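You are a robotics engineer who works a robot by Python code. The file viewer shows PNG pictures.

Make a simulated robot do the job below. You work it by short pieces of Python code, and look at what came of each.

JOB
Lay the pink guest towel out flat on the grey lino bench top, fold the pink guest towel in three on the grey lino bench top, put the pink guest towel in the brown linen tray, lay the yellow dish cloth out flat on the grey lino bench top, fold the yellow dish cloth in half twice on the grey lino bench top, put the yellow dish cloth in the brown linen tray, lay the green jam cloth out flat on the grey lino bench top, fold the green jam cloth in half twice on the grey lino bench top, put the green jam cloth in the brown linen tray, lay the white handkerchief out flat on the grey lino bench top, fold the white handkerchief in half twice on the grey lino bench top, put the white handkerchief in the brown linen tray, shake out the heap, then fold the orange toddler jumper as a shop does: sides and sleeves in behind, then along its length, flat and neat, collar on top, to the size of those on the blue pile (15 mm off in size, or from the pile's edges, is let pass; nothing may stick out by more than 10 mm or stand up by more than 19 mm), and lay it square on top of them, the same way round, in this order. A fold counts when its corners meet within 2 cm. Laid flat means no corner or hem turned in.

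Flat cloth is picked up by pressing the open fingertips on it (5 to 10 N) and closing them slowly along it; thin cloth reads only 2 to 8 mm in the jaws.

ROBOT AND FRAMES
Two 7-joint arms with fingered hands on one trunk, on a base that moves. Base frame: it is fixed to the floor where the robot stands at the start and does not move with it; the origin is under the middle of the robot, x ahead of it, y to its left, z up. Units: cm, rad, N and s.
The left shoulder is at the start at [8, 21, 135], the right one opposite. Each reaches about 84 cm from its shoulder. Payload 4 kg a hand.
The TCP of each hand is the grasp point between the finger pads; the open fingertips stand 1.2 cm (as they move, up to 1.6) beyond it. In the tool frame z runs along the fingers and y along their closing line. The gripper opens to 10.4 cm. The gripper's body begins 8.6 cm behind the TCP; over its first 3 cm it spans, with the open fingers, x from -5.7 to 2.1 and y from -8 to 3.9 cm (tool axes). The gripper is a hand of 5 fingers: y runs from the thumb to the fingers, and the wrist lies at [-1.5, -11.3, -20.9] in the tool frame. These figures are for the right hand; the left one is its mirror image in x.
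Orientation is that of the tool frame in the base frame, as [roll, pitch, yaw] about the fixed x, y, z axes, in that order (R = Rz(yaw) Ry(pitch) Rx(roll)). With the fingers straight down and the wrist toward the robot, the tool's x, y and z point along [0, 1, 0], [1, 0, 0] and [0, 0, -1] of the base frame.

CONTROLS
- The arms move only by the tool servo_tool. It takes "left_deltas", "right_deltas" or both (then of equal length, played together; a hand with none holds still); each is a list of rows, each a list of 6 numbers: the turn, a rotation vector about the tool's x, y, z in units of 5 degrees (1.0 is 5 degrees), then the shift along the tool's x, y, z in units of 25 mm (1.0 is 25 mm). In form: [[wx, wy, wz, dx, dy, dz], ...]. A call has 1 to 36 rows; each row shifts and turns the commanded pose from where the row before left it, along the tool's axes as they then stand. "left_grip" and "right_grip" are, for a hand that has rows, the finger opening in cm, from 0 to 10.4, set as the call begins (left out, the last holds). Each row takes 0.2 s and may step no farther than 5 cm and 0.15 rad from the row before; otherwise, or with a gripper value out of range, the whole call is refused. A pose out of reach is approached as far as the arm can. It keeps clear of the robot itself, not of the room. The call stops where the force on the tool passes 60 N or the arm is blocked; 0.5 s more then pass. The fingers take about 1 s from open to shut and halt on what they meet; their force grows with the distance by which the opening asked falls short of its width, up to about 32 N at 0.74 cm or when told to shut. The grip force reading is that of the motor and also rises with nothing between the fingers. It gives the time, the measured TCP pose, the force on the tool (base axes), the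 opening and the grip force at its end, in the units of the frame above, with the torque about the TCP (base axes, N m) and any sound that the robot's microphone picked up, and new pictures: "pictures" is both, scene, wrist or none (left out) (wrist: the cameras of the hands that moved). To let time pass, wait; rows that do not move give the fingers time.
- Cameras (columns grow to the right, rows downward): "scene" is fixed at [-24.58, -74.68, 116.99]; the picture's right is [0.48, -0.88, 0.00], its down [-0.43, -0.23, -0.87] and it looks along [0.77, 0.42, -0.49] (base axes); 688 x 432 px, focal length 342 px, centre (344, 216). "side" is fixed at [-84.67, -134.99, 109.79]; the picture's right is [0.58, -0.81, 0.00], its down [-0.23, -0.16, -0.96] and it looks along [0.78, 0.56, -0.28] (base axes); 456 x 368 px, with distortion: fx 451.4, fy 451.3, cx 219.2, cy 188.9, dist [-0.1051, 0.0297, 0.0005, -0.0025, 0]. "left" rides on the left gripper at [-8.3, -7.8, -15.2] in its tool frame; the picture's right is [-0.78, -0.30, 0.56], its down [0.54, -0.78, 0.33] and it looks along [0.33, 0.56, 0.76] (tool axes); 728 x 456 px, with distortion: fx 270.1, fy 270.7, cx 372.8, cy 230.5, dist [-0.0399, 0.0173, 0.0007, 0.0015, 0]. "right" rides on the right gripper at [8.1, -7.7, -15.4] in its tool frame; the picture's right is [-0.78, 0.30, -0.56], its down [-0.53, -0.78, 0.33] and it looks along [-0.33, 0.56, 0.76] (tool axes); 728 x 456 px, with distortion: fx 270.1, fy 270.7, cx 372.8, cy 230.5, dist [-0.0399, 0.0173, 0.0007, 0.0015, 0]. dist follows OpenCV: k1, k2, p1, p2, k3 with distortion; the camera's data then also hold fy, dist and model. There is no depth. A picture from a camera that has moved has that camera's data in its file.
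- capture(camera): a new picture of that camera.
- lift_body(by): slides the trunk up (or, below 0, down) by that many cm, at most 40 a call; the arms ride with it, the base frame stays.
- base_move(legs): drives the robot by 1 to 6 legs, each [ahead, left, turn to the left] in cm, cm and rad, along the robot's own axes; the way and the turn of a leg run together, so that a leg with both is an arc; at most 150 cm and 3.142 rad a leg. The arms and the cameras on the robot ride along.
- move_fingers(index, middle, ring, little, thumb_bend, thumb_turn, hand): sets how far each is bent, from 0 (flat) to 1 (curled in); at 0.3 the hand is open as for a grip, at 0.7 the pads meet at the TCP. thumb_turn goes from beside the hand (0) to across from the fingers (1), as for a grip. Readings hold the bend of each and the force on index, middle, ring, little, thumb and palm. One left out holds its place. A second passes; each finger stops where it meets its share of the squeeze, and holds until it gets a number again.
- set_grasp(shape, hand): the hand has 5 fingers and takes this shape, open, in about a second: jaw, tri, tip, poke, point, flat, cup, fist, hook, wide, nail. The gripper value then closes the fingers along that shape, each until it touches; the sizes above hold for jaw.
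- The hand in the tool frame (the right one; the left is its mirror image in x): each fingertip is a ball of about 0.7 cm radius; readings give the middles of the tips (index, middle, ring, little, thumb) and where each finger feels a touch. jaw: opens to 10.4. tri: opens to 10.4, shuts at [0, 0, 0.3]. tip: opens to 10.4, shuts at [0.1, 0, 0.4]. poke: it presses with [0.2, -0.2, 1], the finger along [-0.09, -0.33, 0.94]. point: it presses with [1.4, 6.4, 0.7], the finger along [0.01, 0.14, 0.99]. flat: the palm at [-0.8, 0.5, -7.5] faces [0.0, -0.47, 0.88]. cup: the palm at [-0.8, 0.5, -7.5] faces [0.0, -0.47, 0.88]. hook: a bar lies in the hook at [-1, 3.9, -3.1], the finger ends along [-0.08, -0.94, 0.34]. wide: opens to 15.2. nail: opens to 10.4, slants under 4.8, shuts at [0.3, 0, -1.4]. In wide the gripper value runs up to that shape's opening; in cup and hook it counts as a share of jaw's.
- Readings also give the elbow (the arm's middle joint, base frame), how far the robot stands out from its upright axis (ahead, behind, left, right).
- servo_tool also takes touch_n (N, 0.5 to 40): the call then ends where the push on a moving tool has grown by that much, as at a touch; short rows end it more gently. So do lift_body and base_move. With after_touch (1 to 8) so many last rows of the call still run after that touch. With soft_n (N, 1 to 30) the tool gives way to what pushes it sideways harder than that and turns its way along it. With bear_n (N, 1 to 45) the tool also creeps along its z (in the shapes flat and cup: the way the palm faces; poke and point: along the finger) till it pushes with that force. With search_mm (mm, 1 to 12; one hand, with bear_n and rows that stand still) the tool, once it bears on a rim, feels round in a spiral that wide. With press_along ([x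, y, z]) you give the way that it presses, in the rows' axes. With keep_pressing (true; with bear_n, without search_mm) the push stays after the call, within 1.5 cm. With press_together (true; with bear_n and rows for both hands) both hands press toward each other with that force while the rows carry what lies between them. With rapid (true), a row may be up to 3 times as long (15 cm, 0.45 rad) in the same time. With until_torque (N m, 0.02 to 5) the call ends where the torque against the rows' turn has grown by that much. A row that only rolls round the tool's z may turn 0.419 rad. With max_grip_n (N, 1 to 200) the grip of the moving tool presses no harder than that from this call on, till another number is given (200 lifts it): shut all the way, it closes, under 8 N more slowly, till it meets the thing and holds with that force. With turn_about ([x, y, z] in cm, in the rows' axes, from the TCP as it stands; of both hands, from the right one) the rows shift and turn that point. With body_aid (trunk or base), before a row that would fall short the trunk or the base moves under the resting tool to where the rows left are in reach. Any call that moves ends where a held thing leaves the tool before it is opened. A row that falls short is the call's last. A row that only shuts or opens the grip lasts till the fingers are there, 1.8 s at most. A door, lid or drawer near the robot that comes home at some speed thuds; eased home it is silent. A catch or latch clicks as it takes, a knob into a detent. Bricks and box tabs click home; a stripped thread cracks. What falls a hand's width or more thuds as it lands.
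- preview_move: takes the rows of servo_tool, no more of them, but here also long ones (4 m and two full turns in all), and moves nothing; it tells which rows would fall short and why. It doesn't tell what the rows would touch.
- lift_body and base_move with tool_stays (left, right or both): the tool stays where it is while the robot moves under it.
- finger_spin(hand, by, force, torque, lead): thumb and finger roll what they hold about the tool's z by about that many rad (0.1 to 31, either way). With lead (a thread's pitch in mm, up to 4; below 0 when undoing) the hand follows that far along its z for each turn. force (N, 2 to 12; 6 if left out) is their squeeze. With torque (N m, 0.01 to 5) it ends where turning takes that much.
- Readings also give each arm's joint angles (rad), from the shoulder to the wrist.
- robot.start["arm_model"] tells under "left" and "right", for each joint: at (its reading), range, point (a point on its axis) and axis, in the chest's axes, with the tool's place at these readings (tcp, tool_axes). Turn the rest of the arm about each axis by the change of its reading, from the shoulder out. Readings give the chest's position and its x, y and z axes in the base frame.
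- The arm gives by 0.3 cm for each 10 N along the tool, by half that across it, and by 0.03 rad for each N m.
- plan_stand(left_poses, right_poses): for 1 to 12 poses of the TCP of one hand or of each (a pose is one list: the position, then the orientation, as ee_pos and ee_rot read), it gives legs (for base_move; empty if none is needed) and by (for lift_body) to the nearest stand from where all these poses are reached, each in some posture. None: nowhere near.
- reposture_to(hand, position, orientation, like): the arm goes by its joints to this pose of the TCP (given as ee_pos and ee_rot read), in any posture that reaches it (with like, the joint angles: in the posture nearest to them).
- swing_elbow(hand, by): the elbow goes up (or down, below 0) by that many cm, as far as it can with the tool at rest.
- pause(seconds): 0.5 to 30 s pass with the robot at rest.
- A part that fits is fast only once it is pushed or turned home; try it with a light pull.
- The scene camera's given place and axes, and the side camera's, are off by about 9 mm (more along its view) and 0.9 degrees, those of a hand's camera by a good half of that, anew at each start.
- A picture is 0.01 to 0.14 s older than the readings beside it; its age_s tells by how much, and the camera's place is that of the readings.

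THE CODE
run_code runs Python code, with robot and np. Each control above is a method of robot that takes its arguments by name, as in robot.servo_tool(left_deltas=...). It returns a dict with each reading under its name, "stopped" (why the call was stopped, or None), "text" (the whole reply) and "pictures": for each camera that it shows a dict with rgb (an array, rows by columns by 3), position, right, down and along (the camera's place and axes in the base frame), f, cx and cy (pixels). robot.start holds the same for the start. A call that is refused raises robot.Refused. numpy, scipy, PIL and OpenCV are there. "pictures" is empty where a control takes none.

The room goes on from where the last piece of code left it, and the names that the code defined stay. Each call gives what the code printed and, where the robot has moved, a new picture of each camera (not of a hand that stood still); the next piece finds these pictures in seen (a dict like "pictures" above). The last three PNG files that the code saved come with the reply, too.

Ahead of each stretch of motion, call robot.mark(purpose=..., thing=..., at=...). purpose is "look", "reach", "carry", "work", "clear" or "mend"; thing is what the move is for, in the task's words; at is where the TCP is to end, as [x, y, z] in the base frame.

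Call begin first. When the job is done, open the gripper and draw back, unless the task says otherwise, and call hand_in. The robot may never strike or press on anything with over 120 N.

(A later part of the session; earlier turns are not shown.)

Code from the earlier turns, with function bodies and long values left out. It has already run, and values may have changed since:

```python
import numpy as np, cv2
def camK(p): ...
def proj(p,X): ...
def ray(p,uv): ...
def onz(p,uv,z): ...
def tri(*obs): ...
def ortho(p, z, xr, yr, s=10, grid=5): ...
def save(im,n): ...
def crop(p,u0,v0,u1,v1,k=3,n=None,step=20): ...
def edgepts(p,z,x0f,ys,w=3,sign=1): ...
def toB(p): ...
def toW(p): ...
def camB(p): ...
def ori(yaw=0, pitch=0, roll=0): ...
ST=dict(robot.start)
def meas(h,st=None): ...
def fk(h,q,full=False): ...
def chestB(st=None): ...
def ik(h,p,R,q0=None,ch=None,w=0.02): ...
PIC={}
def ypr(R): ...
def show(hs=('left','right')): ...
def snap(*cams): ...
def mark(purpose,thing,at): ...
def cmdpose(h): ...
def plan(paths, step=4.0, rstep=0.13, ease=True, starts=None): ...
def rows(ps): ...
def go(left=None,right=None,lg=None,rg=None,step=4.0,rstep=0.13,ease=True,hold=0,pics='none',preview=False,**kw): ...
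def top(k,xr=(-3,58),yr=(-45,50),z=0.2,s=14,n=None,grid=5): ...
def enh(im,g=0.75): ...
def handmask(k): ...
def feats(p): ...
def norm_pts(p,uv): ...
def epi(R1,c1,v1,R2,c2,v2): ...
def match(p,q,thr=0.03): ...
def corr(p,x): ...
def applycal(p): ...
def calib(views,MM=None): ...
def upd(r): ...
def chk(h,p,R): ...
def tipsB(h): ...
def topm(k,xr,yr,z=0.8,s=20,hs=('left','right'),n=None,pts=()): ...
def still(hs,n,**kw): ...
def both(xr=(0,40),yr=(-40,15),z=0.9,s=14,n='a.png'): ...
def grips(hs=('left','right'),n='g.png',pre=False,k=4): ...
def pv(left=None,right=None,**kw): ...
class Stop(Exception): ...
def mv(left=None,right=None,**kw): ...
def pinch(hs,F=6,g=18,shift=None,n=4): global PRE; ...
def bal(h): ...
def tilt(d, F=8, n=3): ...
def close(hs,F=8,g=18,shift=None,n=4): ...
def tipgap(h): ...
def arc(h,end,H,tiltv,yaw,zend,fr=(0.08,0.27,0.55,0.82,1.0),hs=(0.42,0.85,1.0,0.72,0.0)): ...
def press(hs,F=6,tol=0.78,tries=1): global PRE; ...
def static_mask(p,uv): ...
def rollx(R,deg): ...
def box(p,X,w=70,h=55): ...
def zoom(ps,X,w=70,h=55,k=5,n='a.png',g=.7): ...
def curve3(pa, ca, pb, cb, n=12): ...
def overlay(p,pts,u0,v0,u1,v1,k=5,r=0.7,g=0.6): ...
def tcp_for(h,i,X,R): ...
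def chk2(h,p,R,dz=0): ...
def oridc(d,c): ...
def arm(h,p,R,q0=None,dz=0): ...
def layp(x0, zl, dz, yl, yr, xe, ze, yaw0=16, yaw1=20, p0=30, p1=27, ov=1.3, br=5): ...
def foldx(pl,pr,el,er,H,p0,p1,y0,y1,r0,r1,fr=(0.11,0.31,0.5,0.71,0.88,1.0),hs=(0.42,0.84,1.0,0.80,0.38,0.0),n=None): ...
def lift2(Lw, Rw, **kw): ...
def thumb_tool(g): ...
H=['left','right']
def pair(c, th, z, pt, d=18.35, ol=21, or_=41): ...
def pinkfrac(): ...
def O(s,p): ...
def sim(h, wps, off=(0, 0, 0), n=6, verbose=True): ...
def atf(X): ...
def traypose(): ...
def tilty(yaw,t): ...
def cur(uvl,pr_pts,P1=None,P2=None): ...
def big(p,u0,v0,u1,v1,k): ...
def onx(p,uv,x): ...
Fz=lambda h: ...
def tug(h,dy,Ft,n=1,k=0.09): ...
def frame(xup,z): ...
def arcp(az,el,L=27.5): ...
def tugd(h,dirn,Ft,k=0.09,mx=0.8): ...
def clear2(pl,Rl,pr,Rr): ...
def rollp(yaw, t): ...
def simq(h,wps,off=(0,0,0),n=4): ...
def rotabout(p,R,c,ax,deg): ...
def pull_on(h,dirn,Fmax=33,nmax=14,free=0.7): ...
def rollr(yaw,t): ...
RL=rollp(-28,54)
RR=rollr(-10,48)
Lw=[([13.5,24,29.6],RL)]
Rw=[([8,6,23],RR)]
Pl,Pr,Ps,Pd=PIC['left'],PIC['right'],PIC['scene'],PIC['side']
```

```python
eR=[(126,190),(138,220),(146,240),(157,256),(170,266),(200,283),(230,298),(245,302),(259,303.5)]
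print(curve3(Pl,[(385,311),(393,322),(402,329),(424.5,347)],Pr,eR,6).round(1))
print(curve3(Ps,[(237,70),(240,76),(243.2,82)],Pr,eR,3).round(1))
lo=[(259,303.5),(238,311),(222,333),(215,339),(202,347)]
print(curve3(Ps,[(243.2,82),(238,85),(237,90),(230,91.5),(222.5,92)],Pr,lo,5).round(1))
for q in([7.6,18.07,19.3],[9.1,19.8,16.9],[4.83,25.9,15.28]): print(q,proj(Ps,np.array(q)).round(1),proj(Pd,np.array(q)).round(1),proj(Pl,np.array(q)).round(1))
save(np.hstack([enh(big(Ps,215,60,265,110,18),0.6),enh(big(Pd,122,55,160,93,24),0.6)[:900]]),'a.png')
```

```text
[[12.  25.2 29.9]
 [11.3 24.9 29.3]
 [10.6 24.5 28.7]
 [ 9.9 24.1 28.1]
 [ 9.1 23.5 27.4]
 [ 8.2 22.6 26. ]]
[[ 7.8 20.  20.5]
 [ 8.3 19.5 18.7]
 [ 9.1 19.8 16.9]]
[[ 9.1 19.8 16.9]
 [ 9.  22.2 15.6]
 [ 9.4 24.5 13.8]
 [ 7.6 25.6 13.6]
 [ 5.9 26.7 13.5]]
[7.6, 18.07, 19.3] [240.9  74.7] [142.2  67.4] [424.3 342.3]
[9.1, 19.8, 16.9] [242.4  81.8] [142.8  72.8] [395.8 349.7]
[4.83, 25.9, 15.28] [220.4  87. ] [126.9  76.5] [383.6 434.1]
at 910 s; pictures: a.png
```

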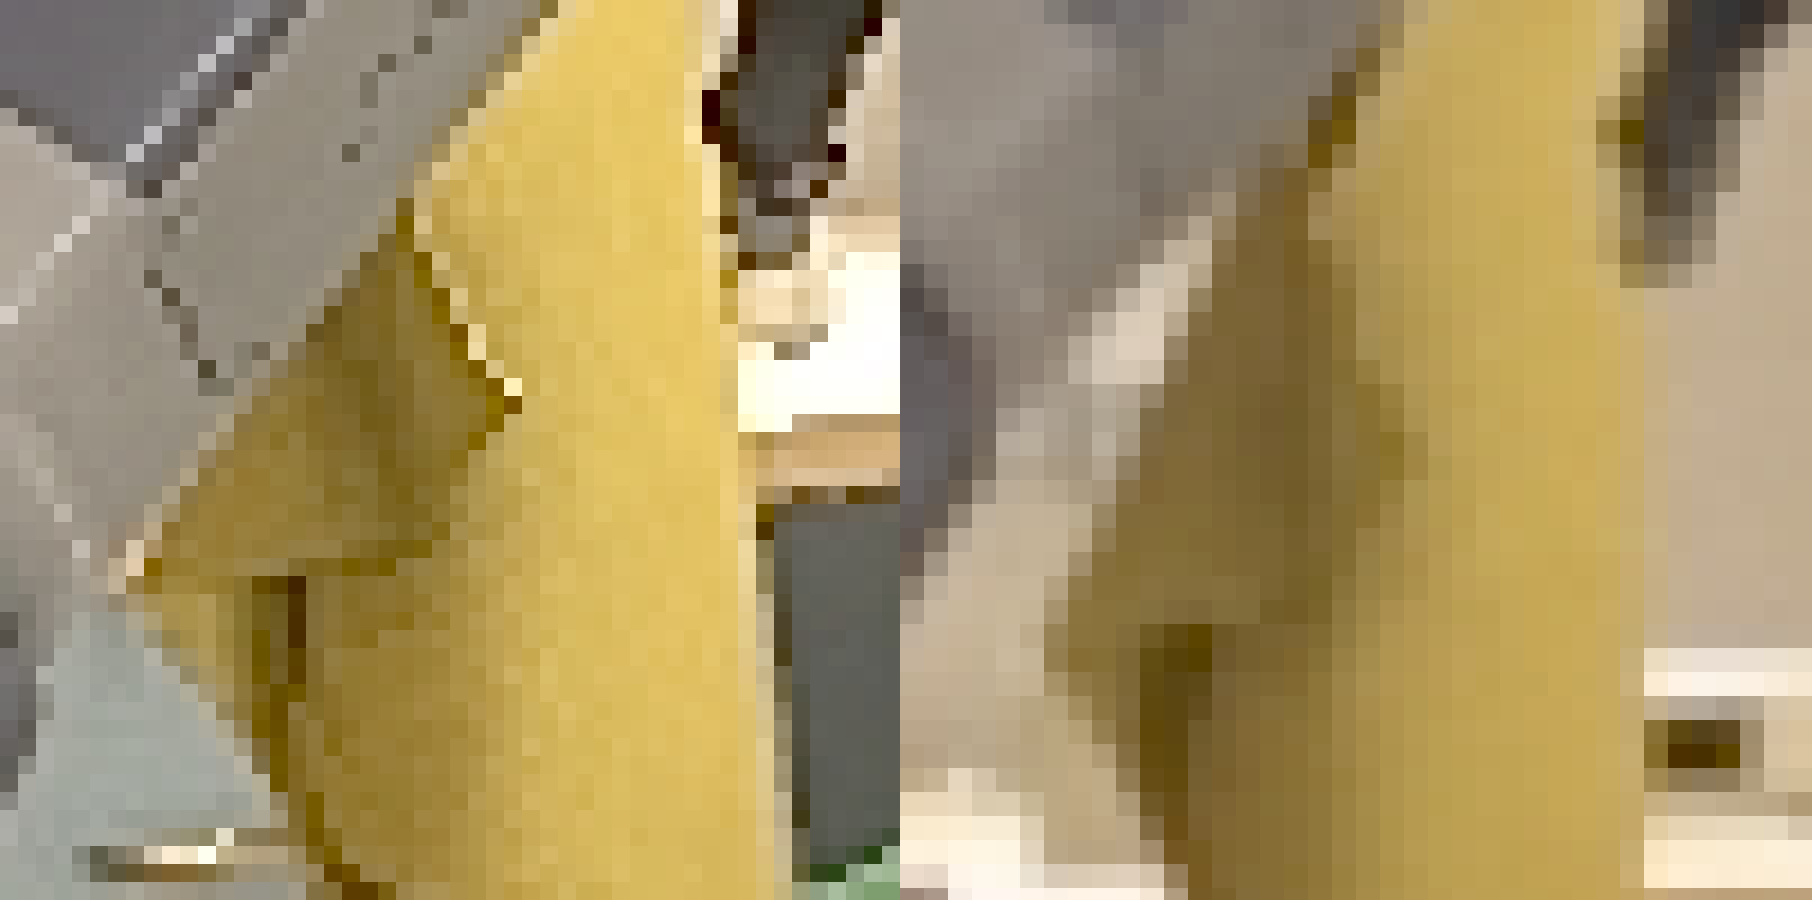

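```python
RR=rollr(-3,50); tg=np.array([7.3,21.4,19.8])
Rw=[(tg-RR[:,2]*7,RR),(tg,RR)]
print(clear2(*meas('left'),tg,RR),simq('right',Rw))
mark('mend','yellow dish cloth',tg)
r=mv(right=Rw,step=2,rg=4.0,hold=1)
show(H); snap('left','right','scene','side')
save(np.hstack([overlay(PIC['right'],tipsB('right'),270,190,470,390,4),overlay(PIC['left'],tipsB('right'),320,256,520,456,4)]),'a.png')
save(enh(crop(PIC['scene'],200,20,320,145,7),0.7),'c.png')
```

```text
(np.float64(5.6837124741016005), 0, 1) (0.0, np.float64(0.31), array([-27.,  -6.,  15.]), array([-0.34,  0.03, -0.11,  2.09,  0.28, -1.12,  0.83]))
left p [13.5  23.89 29.64] ypr [-27.7  -0.1 -54. ] F [-0.6  0.1 -0.4] gap 0.0 gf 13.7 ff [0.1, 0.0, 0.1, 0.0, 0.0, 0.0] elb [-12.  62.  36.]
right p [ 7.23 21.34 19.65] ypr [-3.  0. 50.] F [0.3 0.1 0.1] gap 3.99 gf 0.0 ff [0.0, 0.0, 0.0, 0.1, 0.0, 0.0] elb [-27.  -6.  15.]
at 913 s; pictures: scene, right, side, a.png, c.png
```

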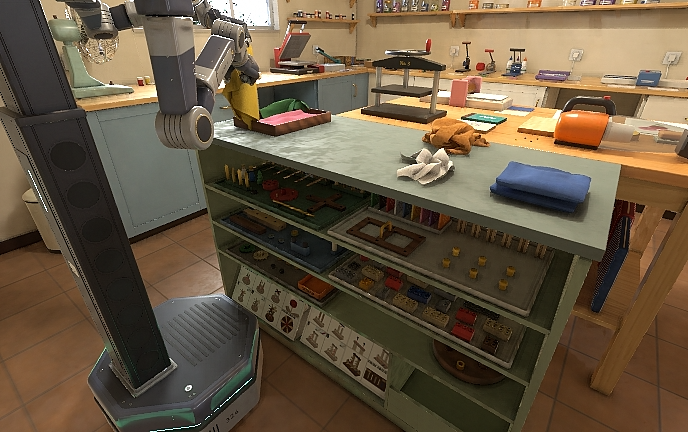

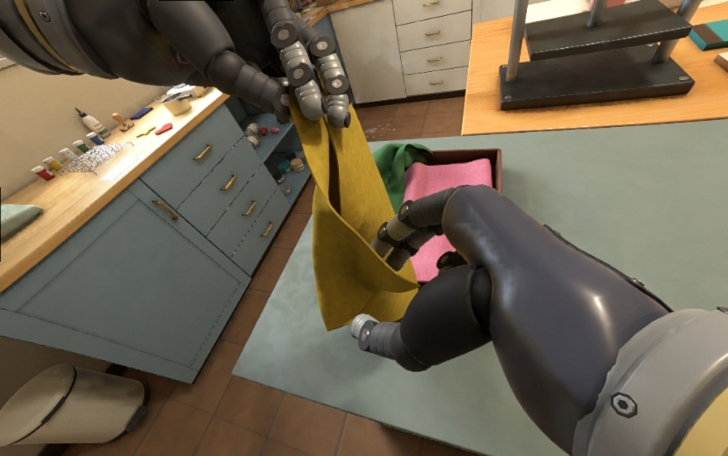

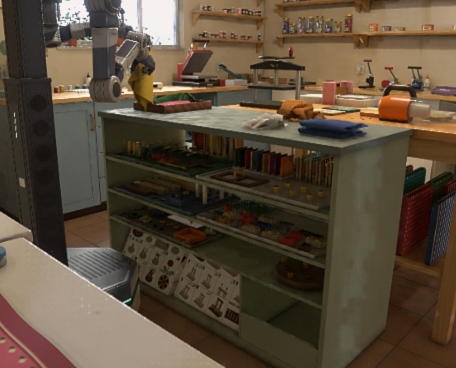

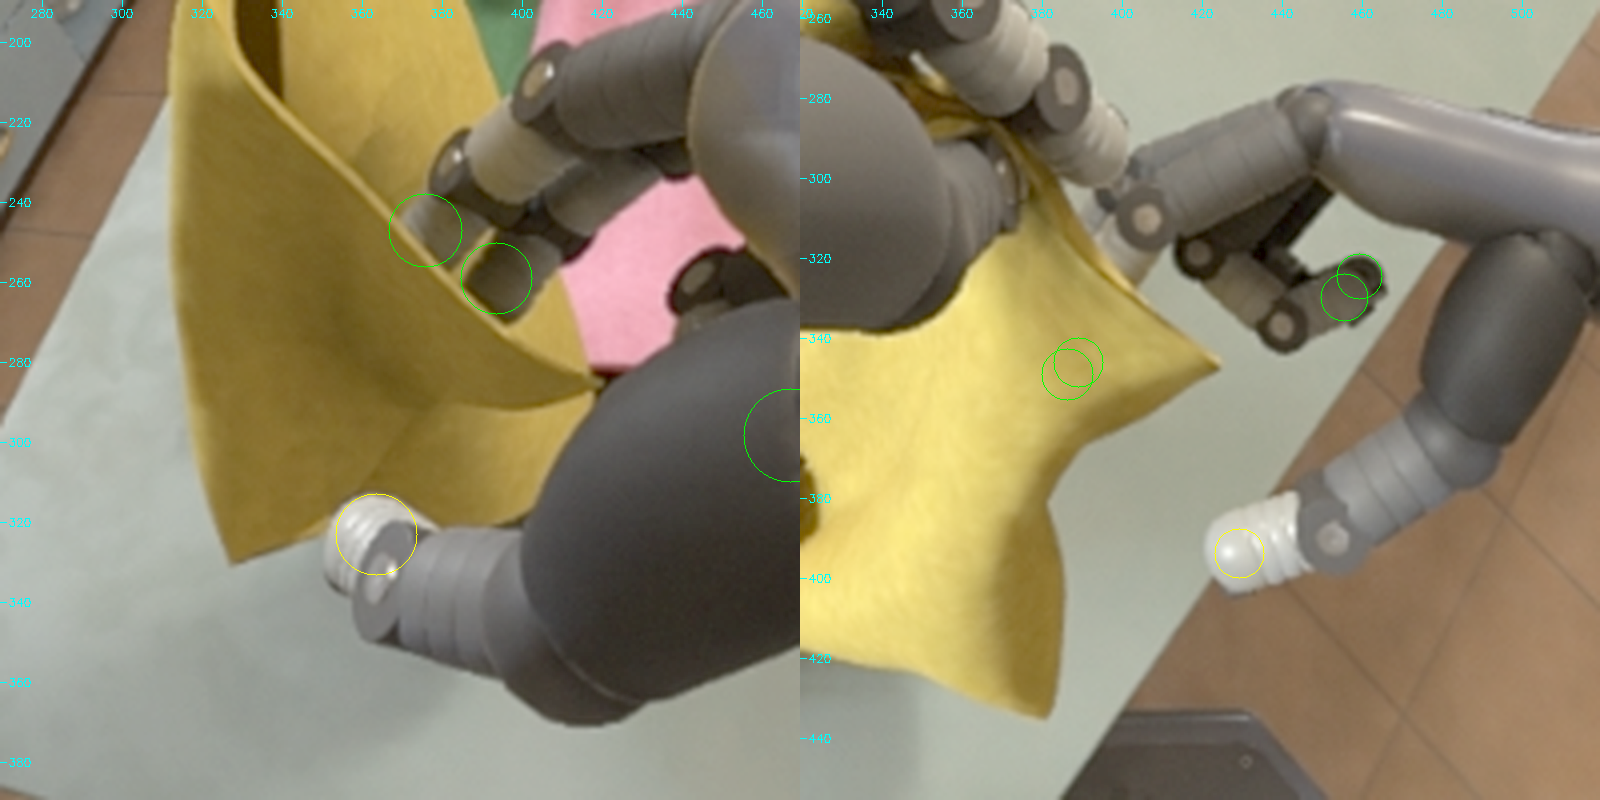

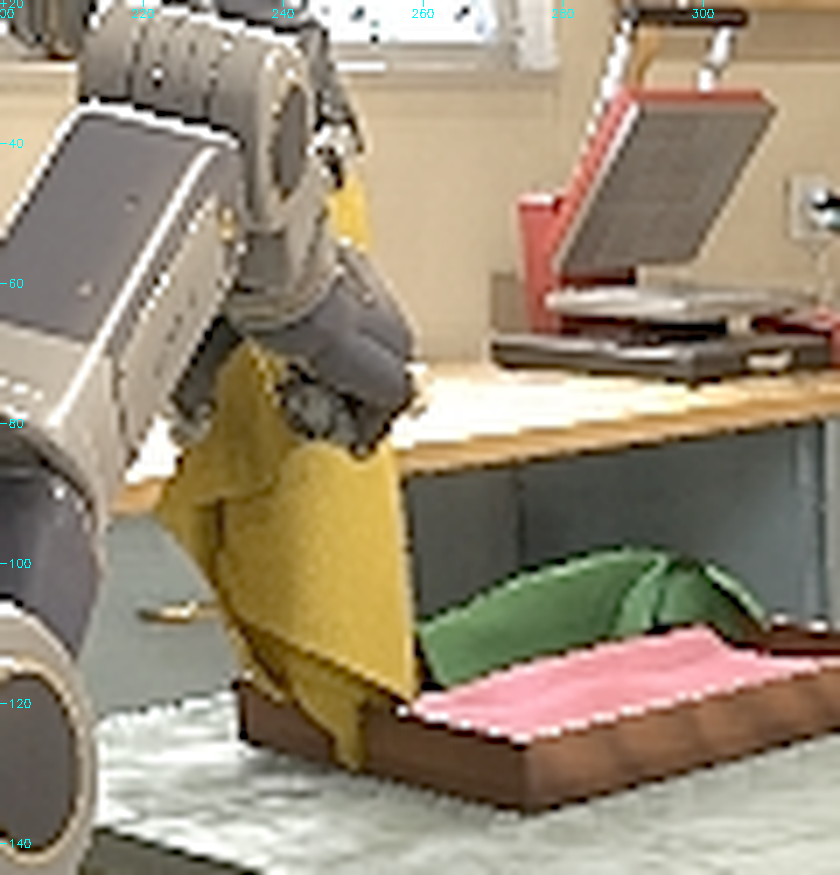

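```python
Pl,Pr=PIC['left'],PIC['right']
print('B',tri((Pr,(420,285)),(Pl,(424.5,347))),'K',tri((Pr,(327,331)),(Pl,(381,435))))
print(curve3(Pr,[(420,285),(400,291),(378,291),(360,308),(327,331)],Pl,[(424.5,347),(408,358),(390,366),(381,380),(385,400),(381,435)],7).round(1))
print(curve3(Pr,[(420,285),(400,274),(360,237),(330,206)],Pl,[(424.5,347),(402,330),(390,320),(378,302)],6).round(1))
print(tipsB('right').round(1))
```

```text
B (array([ 7.42717155, 18.58854275, 19.63873966]), [0.1, 0.1]) K (array([ 4.82572127, 26.18668918, 15.18338127]), [0.15, 0.15])
[[ 7.4 18.6 19.6]
 [ 7.7 20.  18.2]
 [ 8.4 21.9 16.3]
 [ 7.7 23.1 15.8]
 [ 6.6 24.  15.8]
 [ 5.7 25.2 15.4]
 [ 4.8 26.2 15.2]]
[[ 7.6 18.6 19.4]
 [ 7.5 19.6 21.1]
 [ 7.7 20.5 22.6]
 [ 7.9 21.3 23.9]
 [ 8.1 22.1 25.1]
 [ 8.3 22.8 26.3]]
[[10.  22.1 20. ]
 [ 9.9 21.  18.7]
 [ 6.2 15.6 21.3]
 [ 6.1 14.3 20.8]
 [ 4.5 21.7 19.5]]
at 913 s; pictures: none, as the robot has not moved
```

```python
go(right=[([7.55,22.0,20.1],RR)],step=0.5)
r=upd(robot.servo_tool(right_deltas=[[0.]*6]*7,right_grip=0,max_grip_n=13)); print(r['stopped'],tipgap('right'),ST['right_grasp_force'])
snap('right'); save(enh(crop(PIC['right'],280,200,460,380,5),0.6),'a.png')
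```

```text
None [0.84, 0.74] 13.5
at 917 s; pictures: scene, right, side, a.png
```

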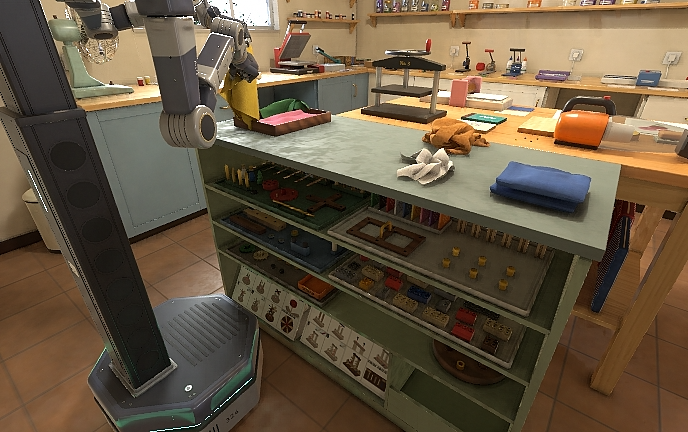

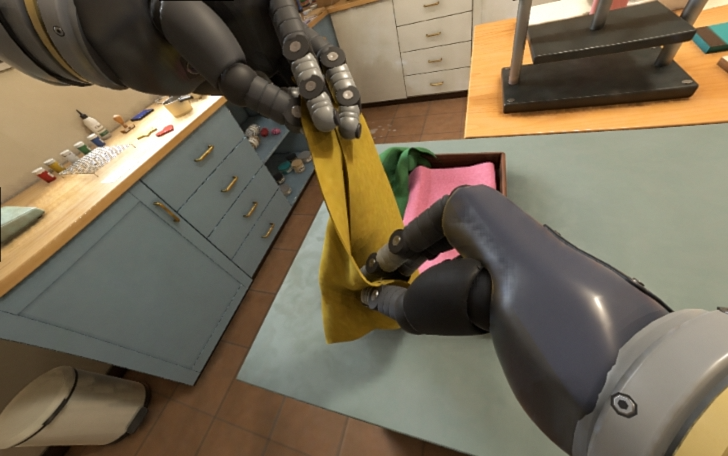

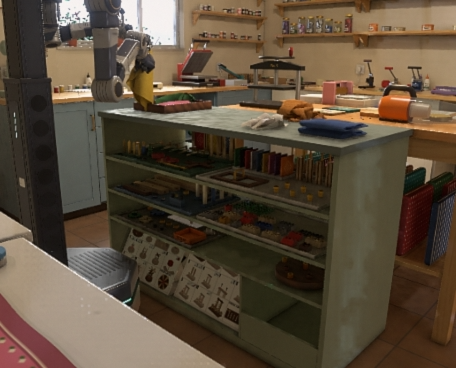

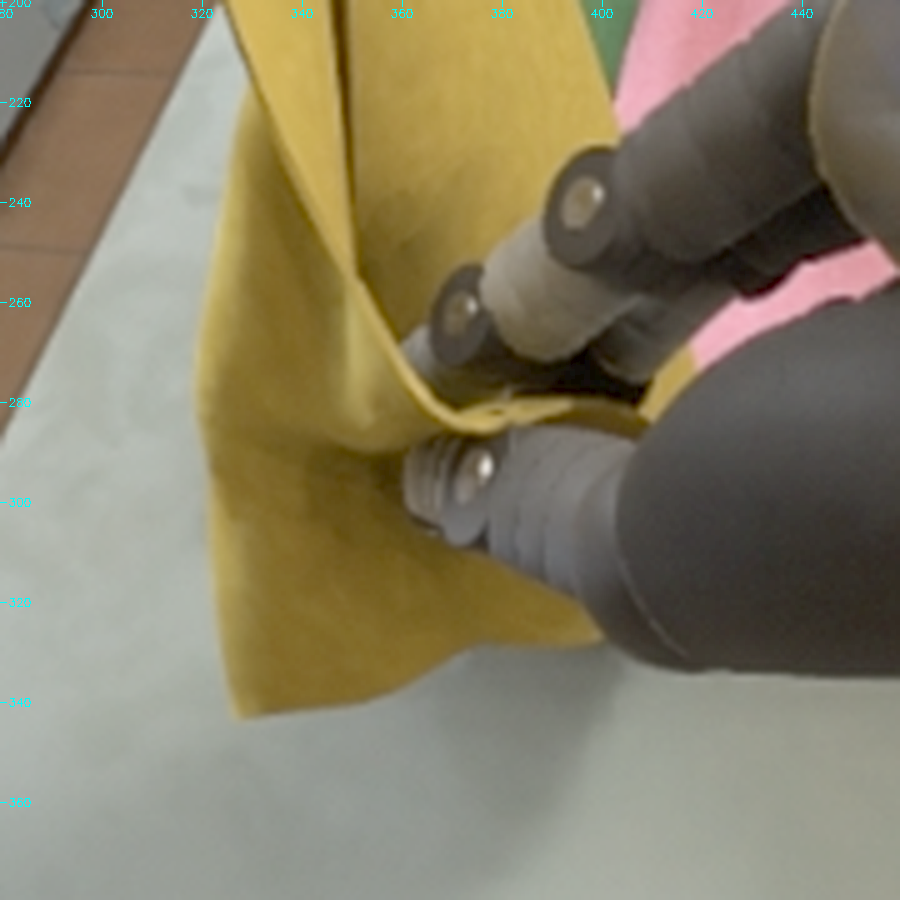

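```python
pl,Rl=cmdpose('left')
RP=ori(22,12)
Lw=[(pl+[2,5,1],Rl),([20,35,22],rollp(-65,20)),([19,30.5,9],ori(-88,0))]
Rw=[([7.6,22.2,21],RR),([8.3,24,23.5],ori(12,8,22)),([9,25.5,25.5],RP)]
print(simq('left',Lw+[([18.3,29.3,2.3],ori(-88,0))]),simq('right',Rw+[([9,26,33],RP)]),[round(clear2(*a,*b)[0],1) for a,b in zip(Lw,Rw)])
mark('mend','brown linen tray',[18.3,29.3,2.3])
assert pv(Lw,Rw)
go(left=[(pl+[0,0.1,0],Rl)],lg=4,hold=2)
r=mv(left=Lw,right=Rw,step=3,hold=1)
show(H); print(tipgap('right')); snap('left','right','scene','side')
save(np.hstack([enh(crop(PIC['scene'],200,20,320,145,7),0.7),enh(crop(PIC['side'],105,22,200,122,9),0.7)[:875]]),'c.png')
```

```text
(0.0, np.float64(0.57), array([-6., 54., 30.]), array([ 0.66,  1.06, -1.57,  1.02,  1.77, -1.09, -1.36])) (0.0, np.float64(0.08), array([-7.,  5., 24.]), array([-0.54,  0.88, -0.38,  1.86, -0.11, -1.93,  0.44])) [np.float64(9.0), np.float64(10.3), np.float64(7.5)]
left p [19.17 30.37  8.84] ypr [-88.4   0.1   0.2] F [-0.9 -0.2  0.3] gap 4.01 gf 0.1 ff [0.0, 0.0, 0.0, 0.0, 0.0, 0.0] elb [-6. 56. 33.]
right p [ 8.85 25.6  25.64] ypr [21.9 11.7 -0. ] F [-0.6 -0.5 -0.7] gap 0.02 gf 13.0 ff [0.1, 0.0, 0.0, 0.0, 0.0, 0.0] elb [-12.   2.  19.]
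[0.83, 0.73]
at 923 s; pictures: scene, right, left, side, c.png
```

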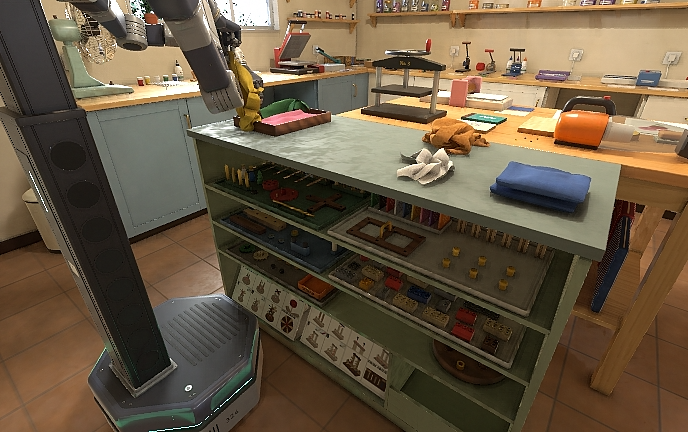

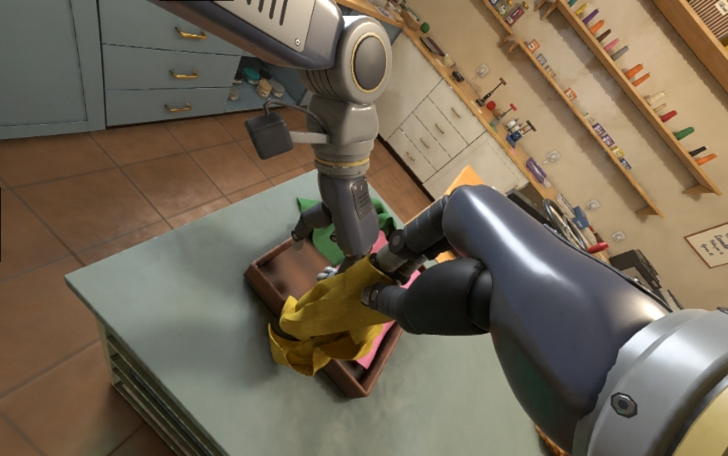

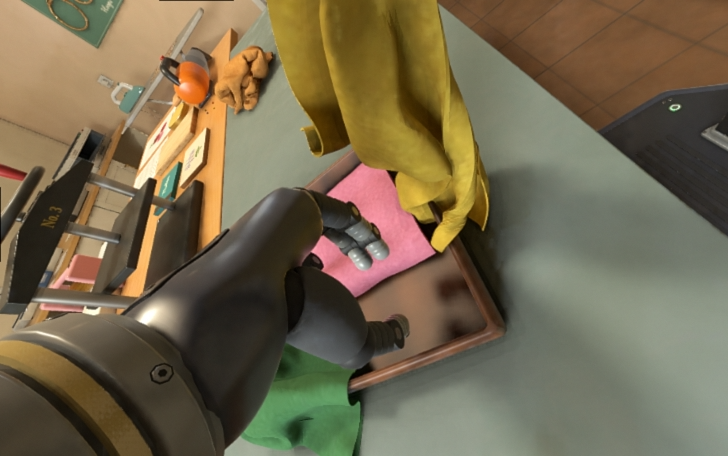

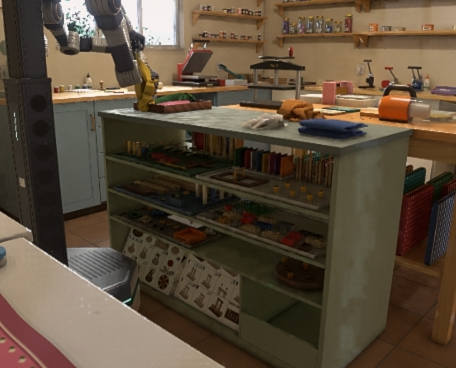

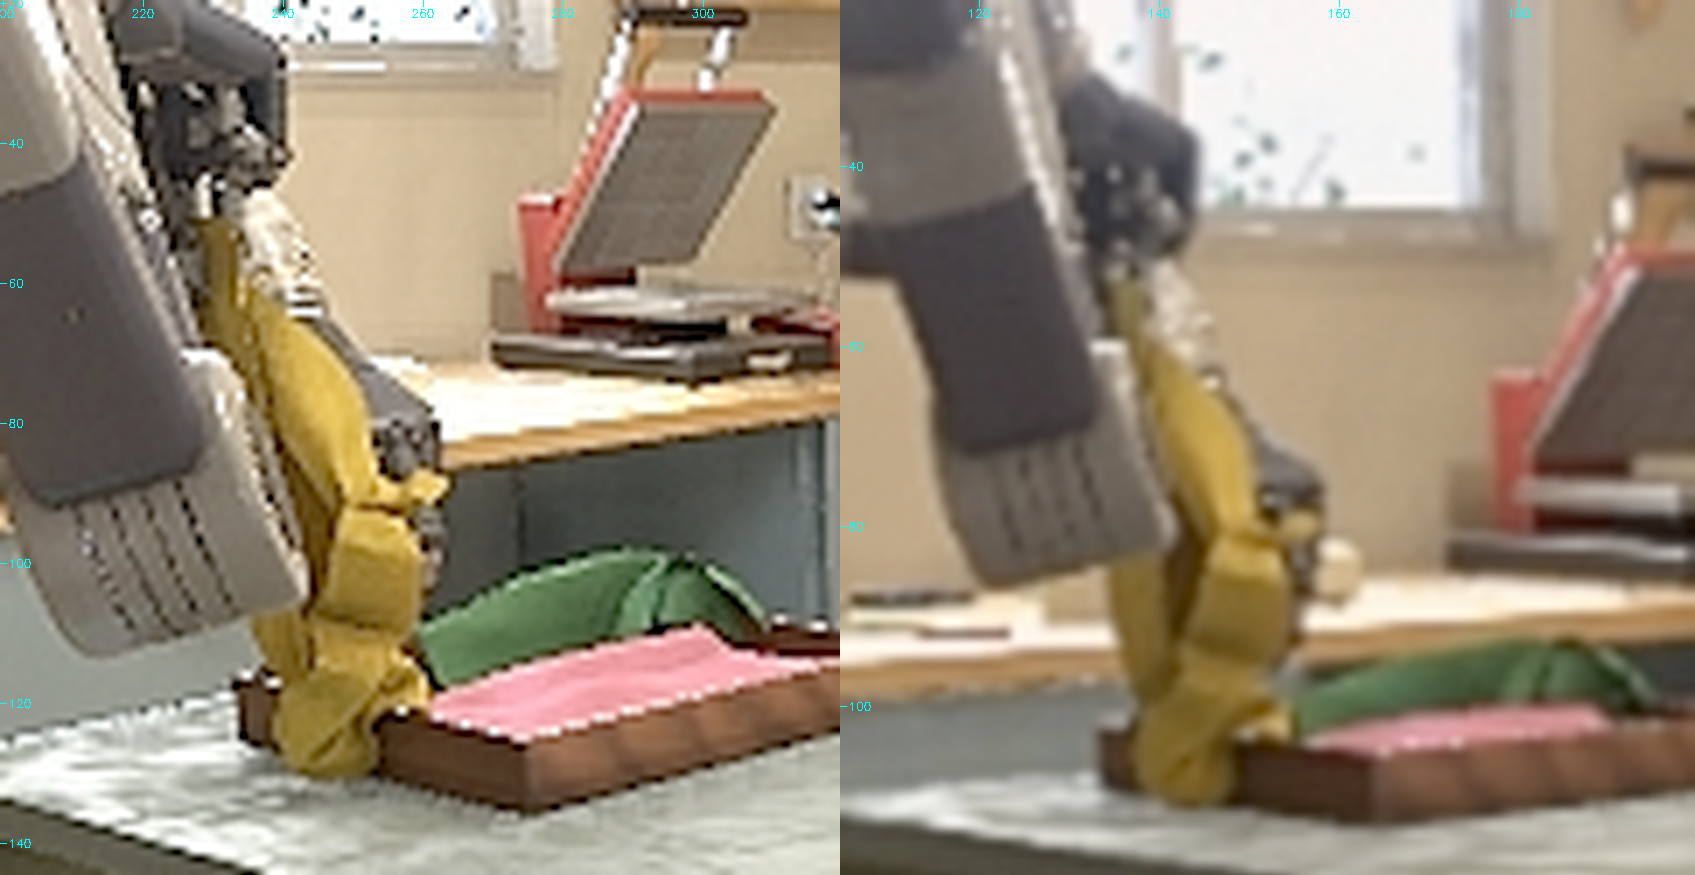

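```python
r=mv(left=[([18.7,29.8,6],ori(-88,0)),([18.6,29.7,3.3],ori(-88,0))],step=1.2,lg=0,max_grip_n=12)
r=still(['left'],8,bear_n=40,keep_pressing=True); print(r['stopped'])
show(H)
mark('mend','yellow dish cloth',[9,26,31])
r=upd(robot.servo_tool(right_deltas=[[0.]*6]*2,right_grip=0,max_grip_n=14)); print(r['stopped'],tipgap('right'))
if not r['stopped']: pull_on('right',[-0.1,0.05,1],free=0.8)
snap('left','right','scene','side')
save(np.hstack([enh(crop(PIC['scene'],200,20,320,145,7),0.7),enh(crop(PIC['side'],105,22,200,122,9),0.7)[:875]]),'c.png')
```

```text
None
left p [18.56 29.71  2.75] ypr [-88.    0.5   0.1] F [-3.6  5.5 39.5] gap 0.0 gf 11.9 ff [19.1, 0.0, 0.0, 0.0, 36.5, 0.1] elb [-6. 54. 30.]
right p [ 8.45 25.52 25.75] ypr [21.8 11.9 -0.1] F [-0.1 -0.2 -0.3] gap 0.02 gf 12.8 ff [0.0, 0.0, 0.0, 0.1, 0.1, 0.0] elb [-11.   2.  19.]
None [0.89, 0.65]
929.5 [ 8.81 25.61 26.39] [ 0.3  0.8 -1.5] hold [-4.  6. 39.] [0.89, 0.65] None
930.7 [ 8.77 25.63 27.21] [ 0.1  0.7 -4.1] hold [-3.  4. 39.] [0.89, 0.65] None
931.9 [ 8.73 25.66 27.79] [ 1.4 -0.1 -6.4] hold [-4.  5. 40.] [0.98, 0.65] None
933.1 [ 8.71 25.65 28.26] [ 1.7  0.1 -7.3] hold [-4.  5. 41.] [0.97, 0.65] None
934.2 [ 8.8  25.67 28.72] [  1.5  -0.7 -10.3] hold [-5.  4. 41.] [0.93, 0.65] None
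935.8 [ 8.57 25.68 29.37] [ 0.2 -0.4 -0.3] hold [-4.  5. 39.] [0.93, 0.65] None
  gave way
at 937 s; pictures: scene, right, left, side, c.png
```

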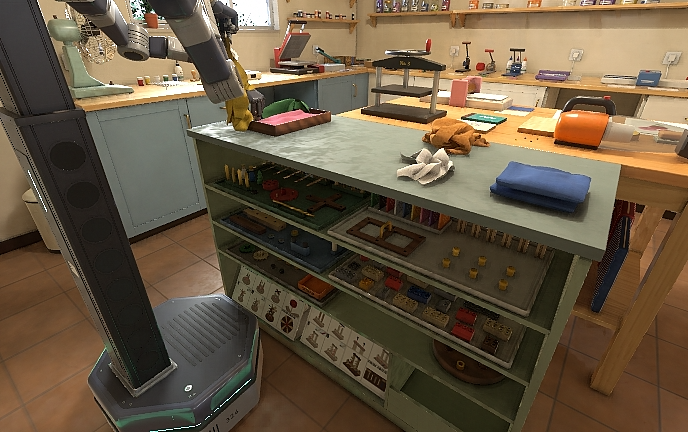

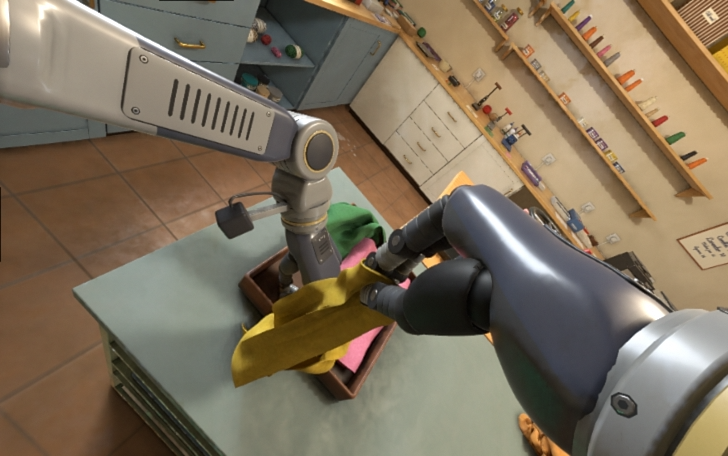

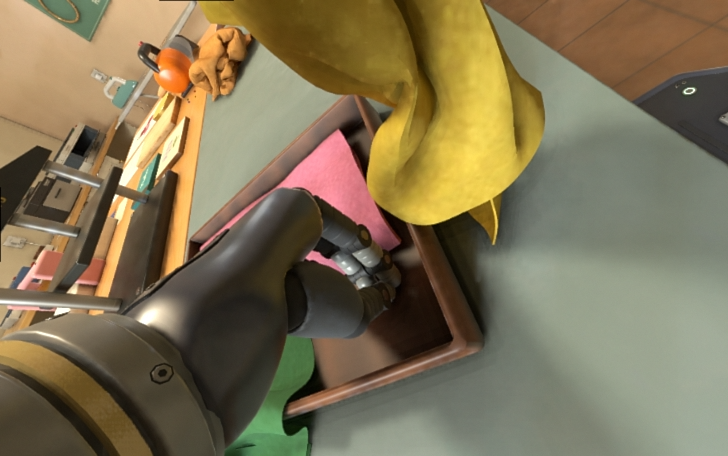

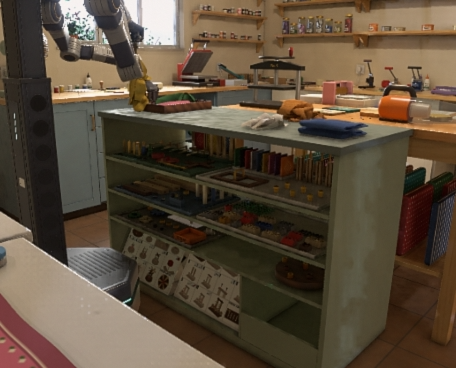

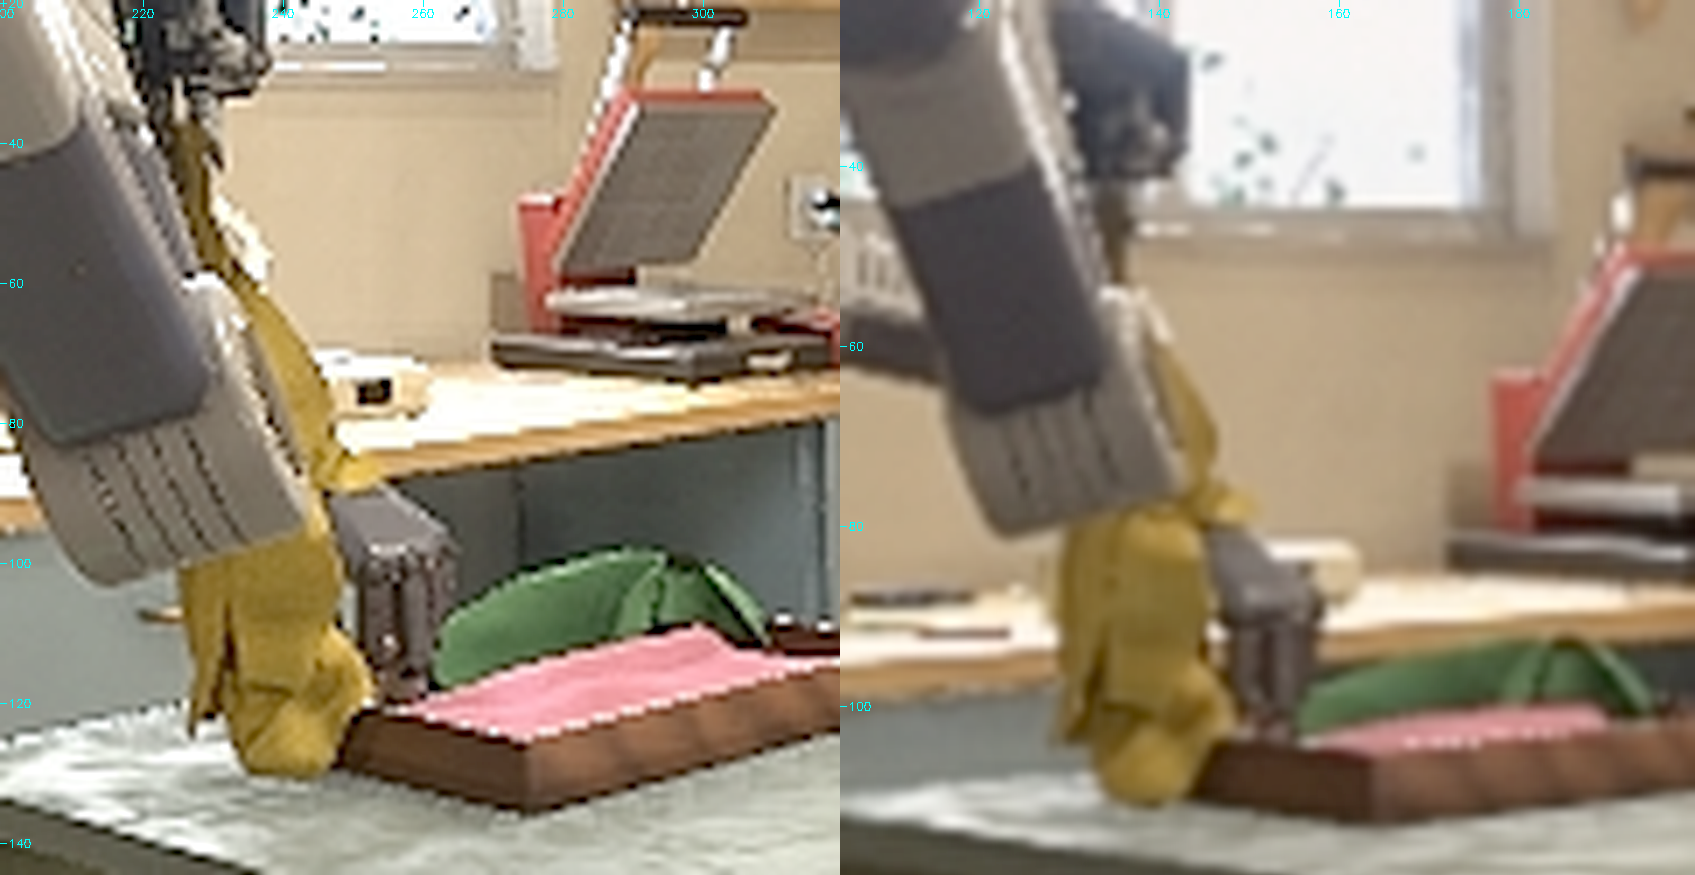

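```python
mark('carry','yellow dish cloth',[22,-14,45])
pl,Rl=meas('left')
Lw=[(pl+[0.3,0.5,7],ori(-88,0)),([17,35,17],rollp(-65,20)),([14,34,23],rollp(-30,45))]
Rw=[([8,24.5,36],ori(22,20)),([11,18,44],ori(24,27)),([22,10,45],ori(25,28))]
print(simq('left',Lw),simq('right',Rw))
r=mv(left=Lw,right=Rw,step=3,rg=0,lg=4,max_grip_n=11)
show(H)
r=upd(robot.base_move(legs=[[0,-24,0]])); print(r['stopped'])
upd(robot.pause(seconds=1.0))
show(H); print(chestB()[0],tipgap('right')); snap('left','right','scene','side')
save(np.hstack([enh(crop(PIC['scene'],290,0,410,150,7),0.7),enh(crop(PIC['side'],170,10,270,127,9),0.7)[:1050]]),'c.png')
```

```text
(0.0, np.float64(0.64), array([-16.,  63.,  34.]), array([ 1.13,  1.2 , -1.44,  1.43,  2.05, -1.17, -0.14])) (0.0, np.float64(0.03), array([-1., -1., 29.]), array([-0.16,  1.07, -0.01,  1.8 ,  0.25, -1.74, -0.06]))
!! left off by 0.62 | []
left p [13.98 34.19 22.41] ypr [-30.3  -0.5 -44.9] F [-0.2  1.5 -0.2] gap 3.88 gf 0.1 ff [0.1, 0.1, 0.0, 0.1, 0.1, 0.0] elb [-16.  63.  33.]
right p [21.94  9.99 44.94] ypr [25.2 28.1  0.2] F [-0.2  0.4  0. ] gap 0.02 gf 11.1 ff [0.0, 0.0, 0.0, 0.0, 0.0, 0.0] elb [-1. -1. 28.]
None
left p [14.04 10.17 22.27] ypr [-30.3  -0.5 -44.9] F [-0.5 -0.3 -0.6] gap 3.88 gf 0.1 ff [0.0, 0.0, 0.0, 0.1, 0.1, 0.0] elb [-16.  39.  33.]
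right p [ 21.99 -13.77  44.97] ypr [25.1 28.1  0.3] F [-0.4 -0.7 -0.1] gap 0.02 gf 11.5 ff [0.0, 0.1, 0.1, 0.1, 0.0, 0.1] elb [ -1. -25.  29.]
[-33.82951327  -8.19878576  44.66      ] [1.08, 0.65]
at 947 s; pictures: scene, right, left, side, c.png
```

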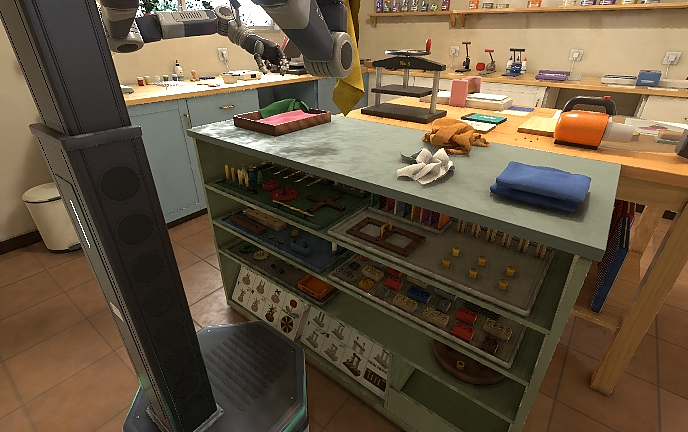

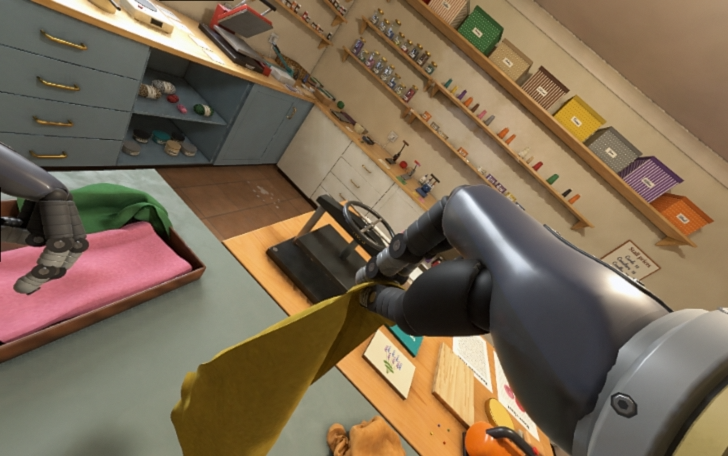

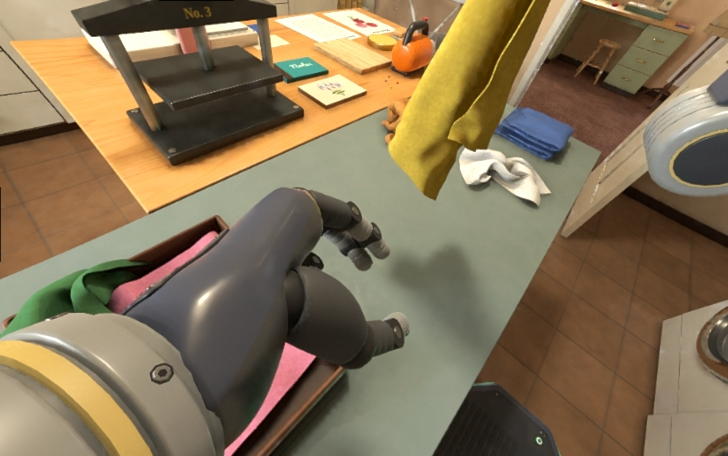

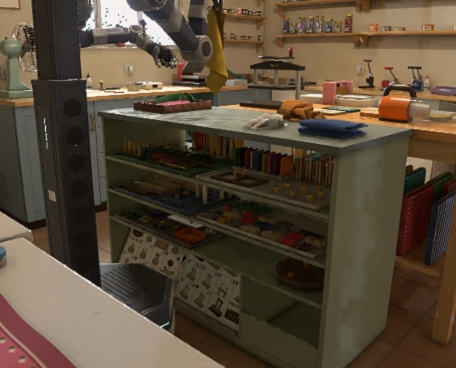

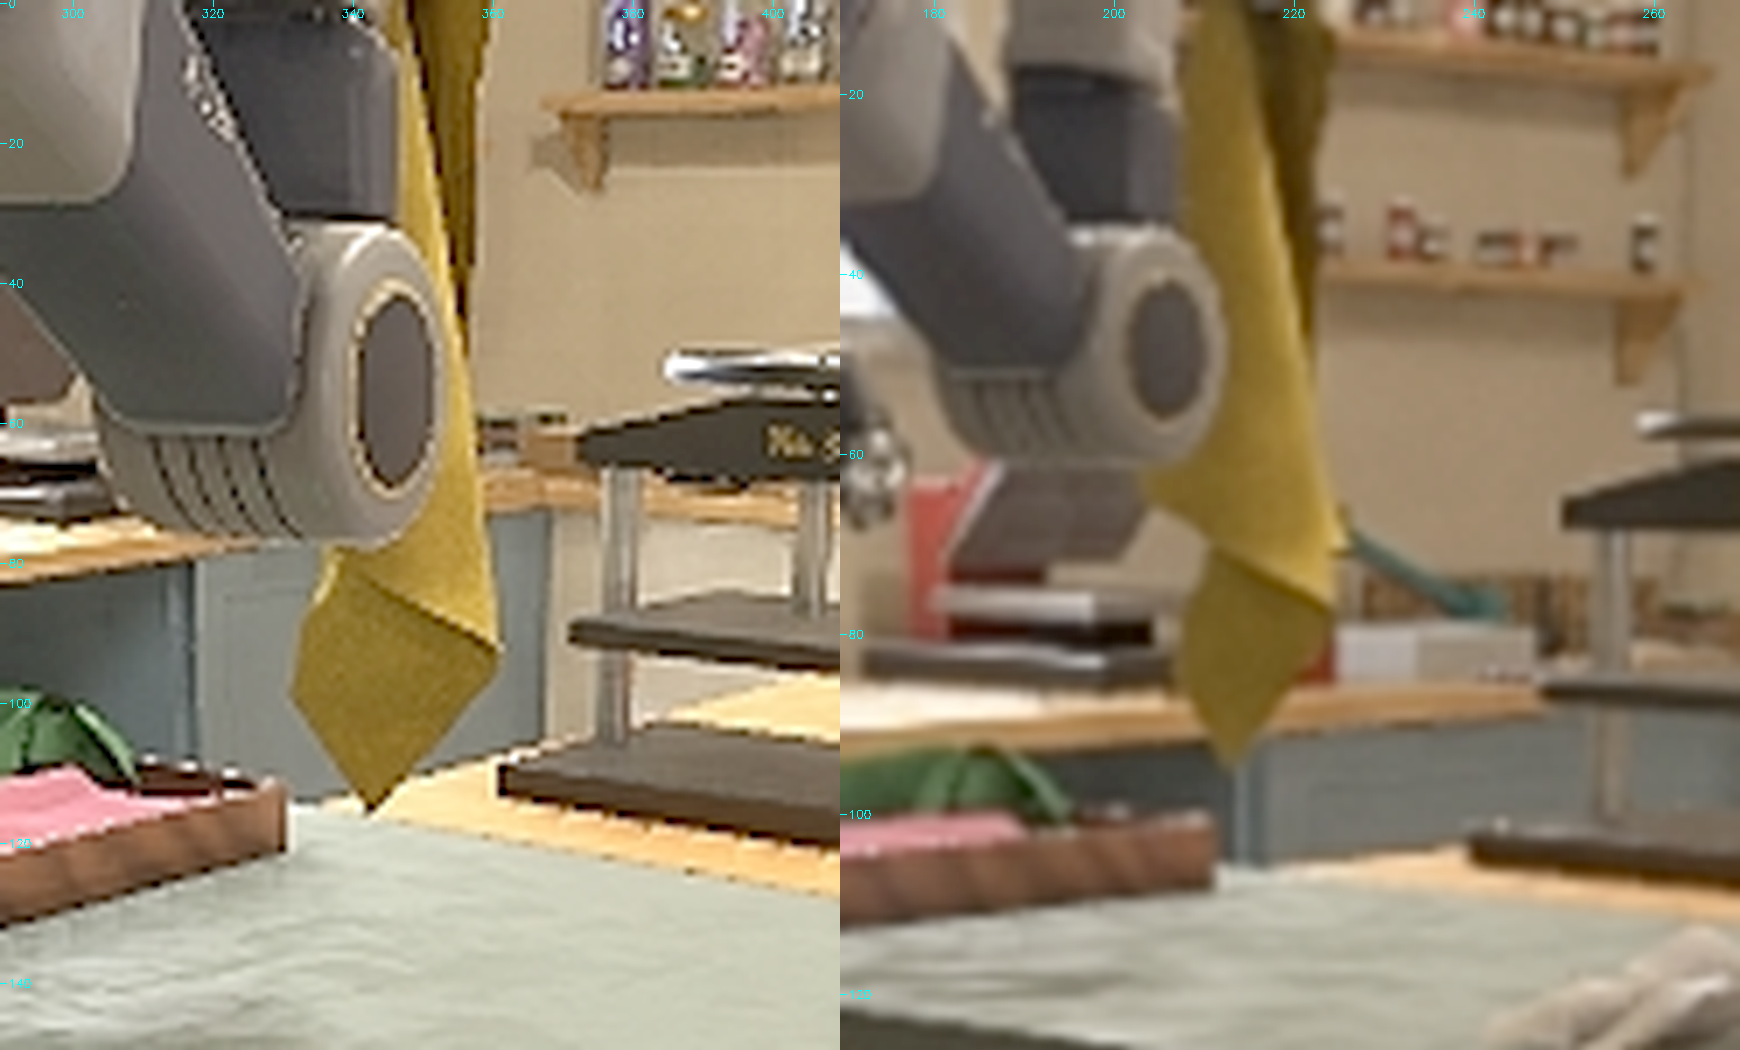

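```python
Pl,Pr,Ps,Pd=PIC['left'],PIC['right'],PIC['scene'],PIC['side']
save(enh(crop(Pl,370,0,560,210,6),0.7),'a.png')
save(enh(crop(Pr,150,260,400,456,5),0.55),'b.png')
print(tri((Pl,(449,137)),(Pr,(171,414))),tri((Pl,(449,137)),(Pd,(203,63))),tri((Pl,(436,198)),(Ps,(342,115.5))))
```

```text
(array([18.74183775, -9.06105371, 22.59751629]), [1.34, 1.34]) (array([19.56321547, -8.49983019, 22.13826472]), [1.09, 1.09]) (array([ 19.30961606, -13.55852985,   9.47646485]), [0.78, 0.78])
at 947 s; pictures: a.png, b.png
```

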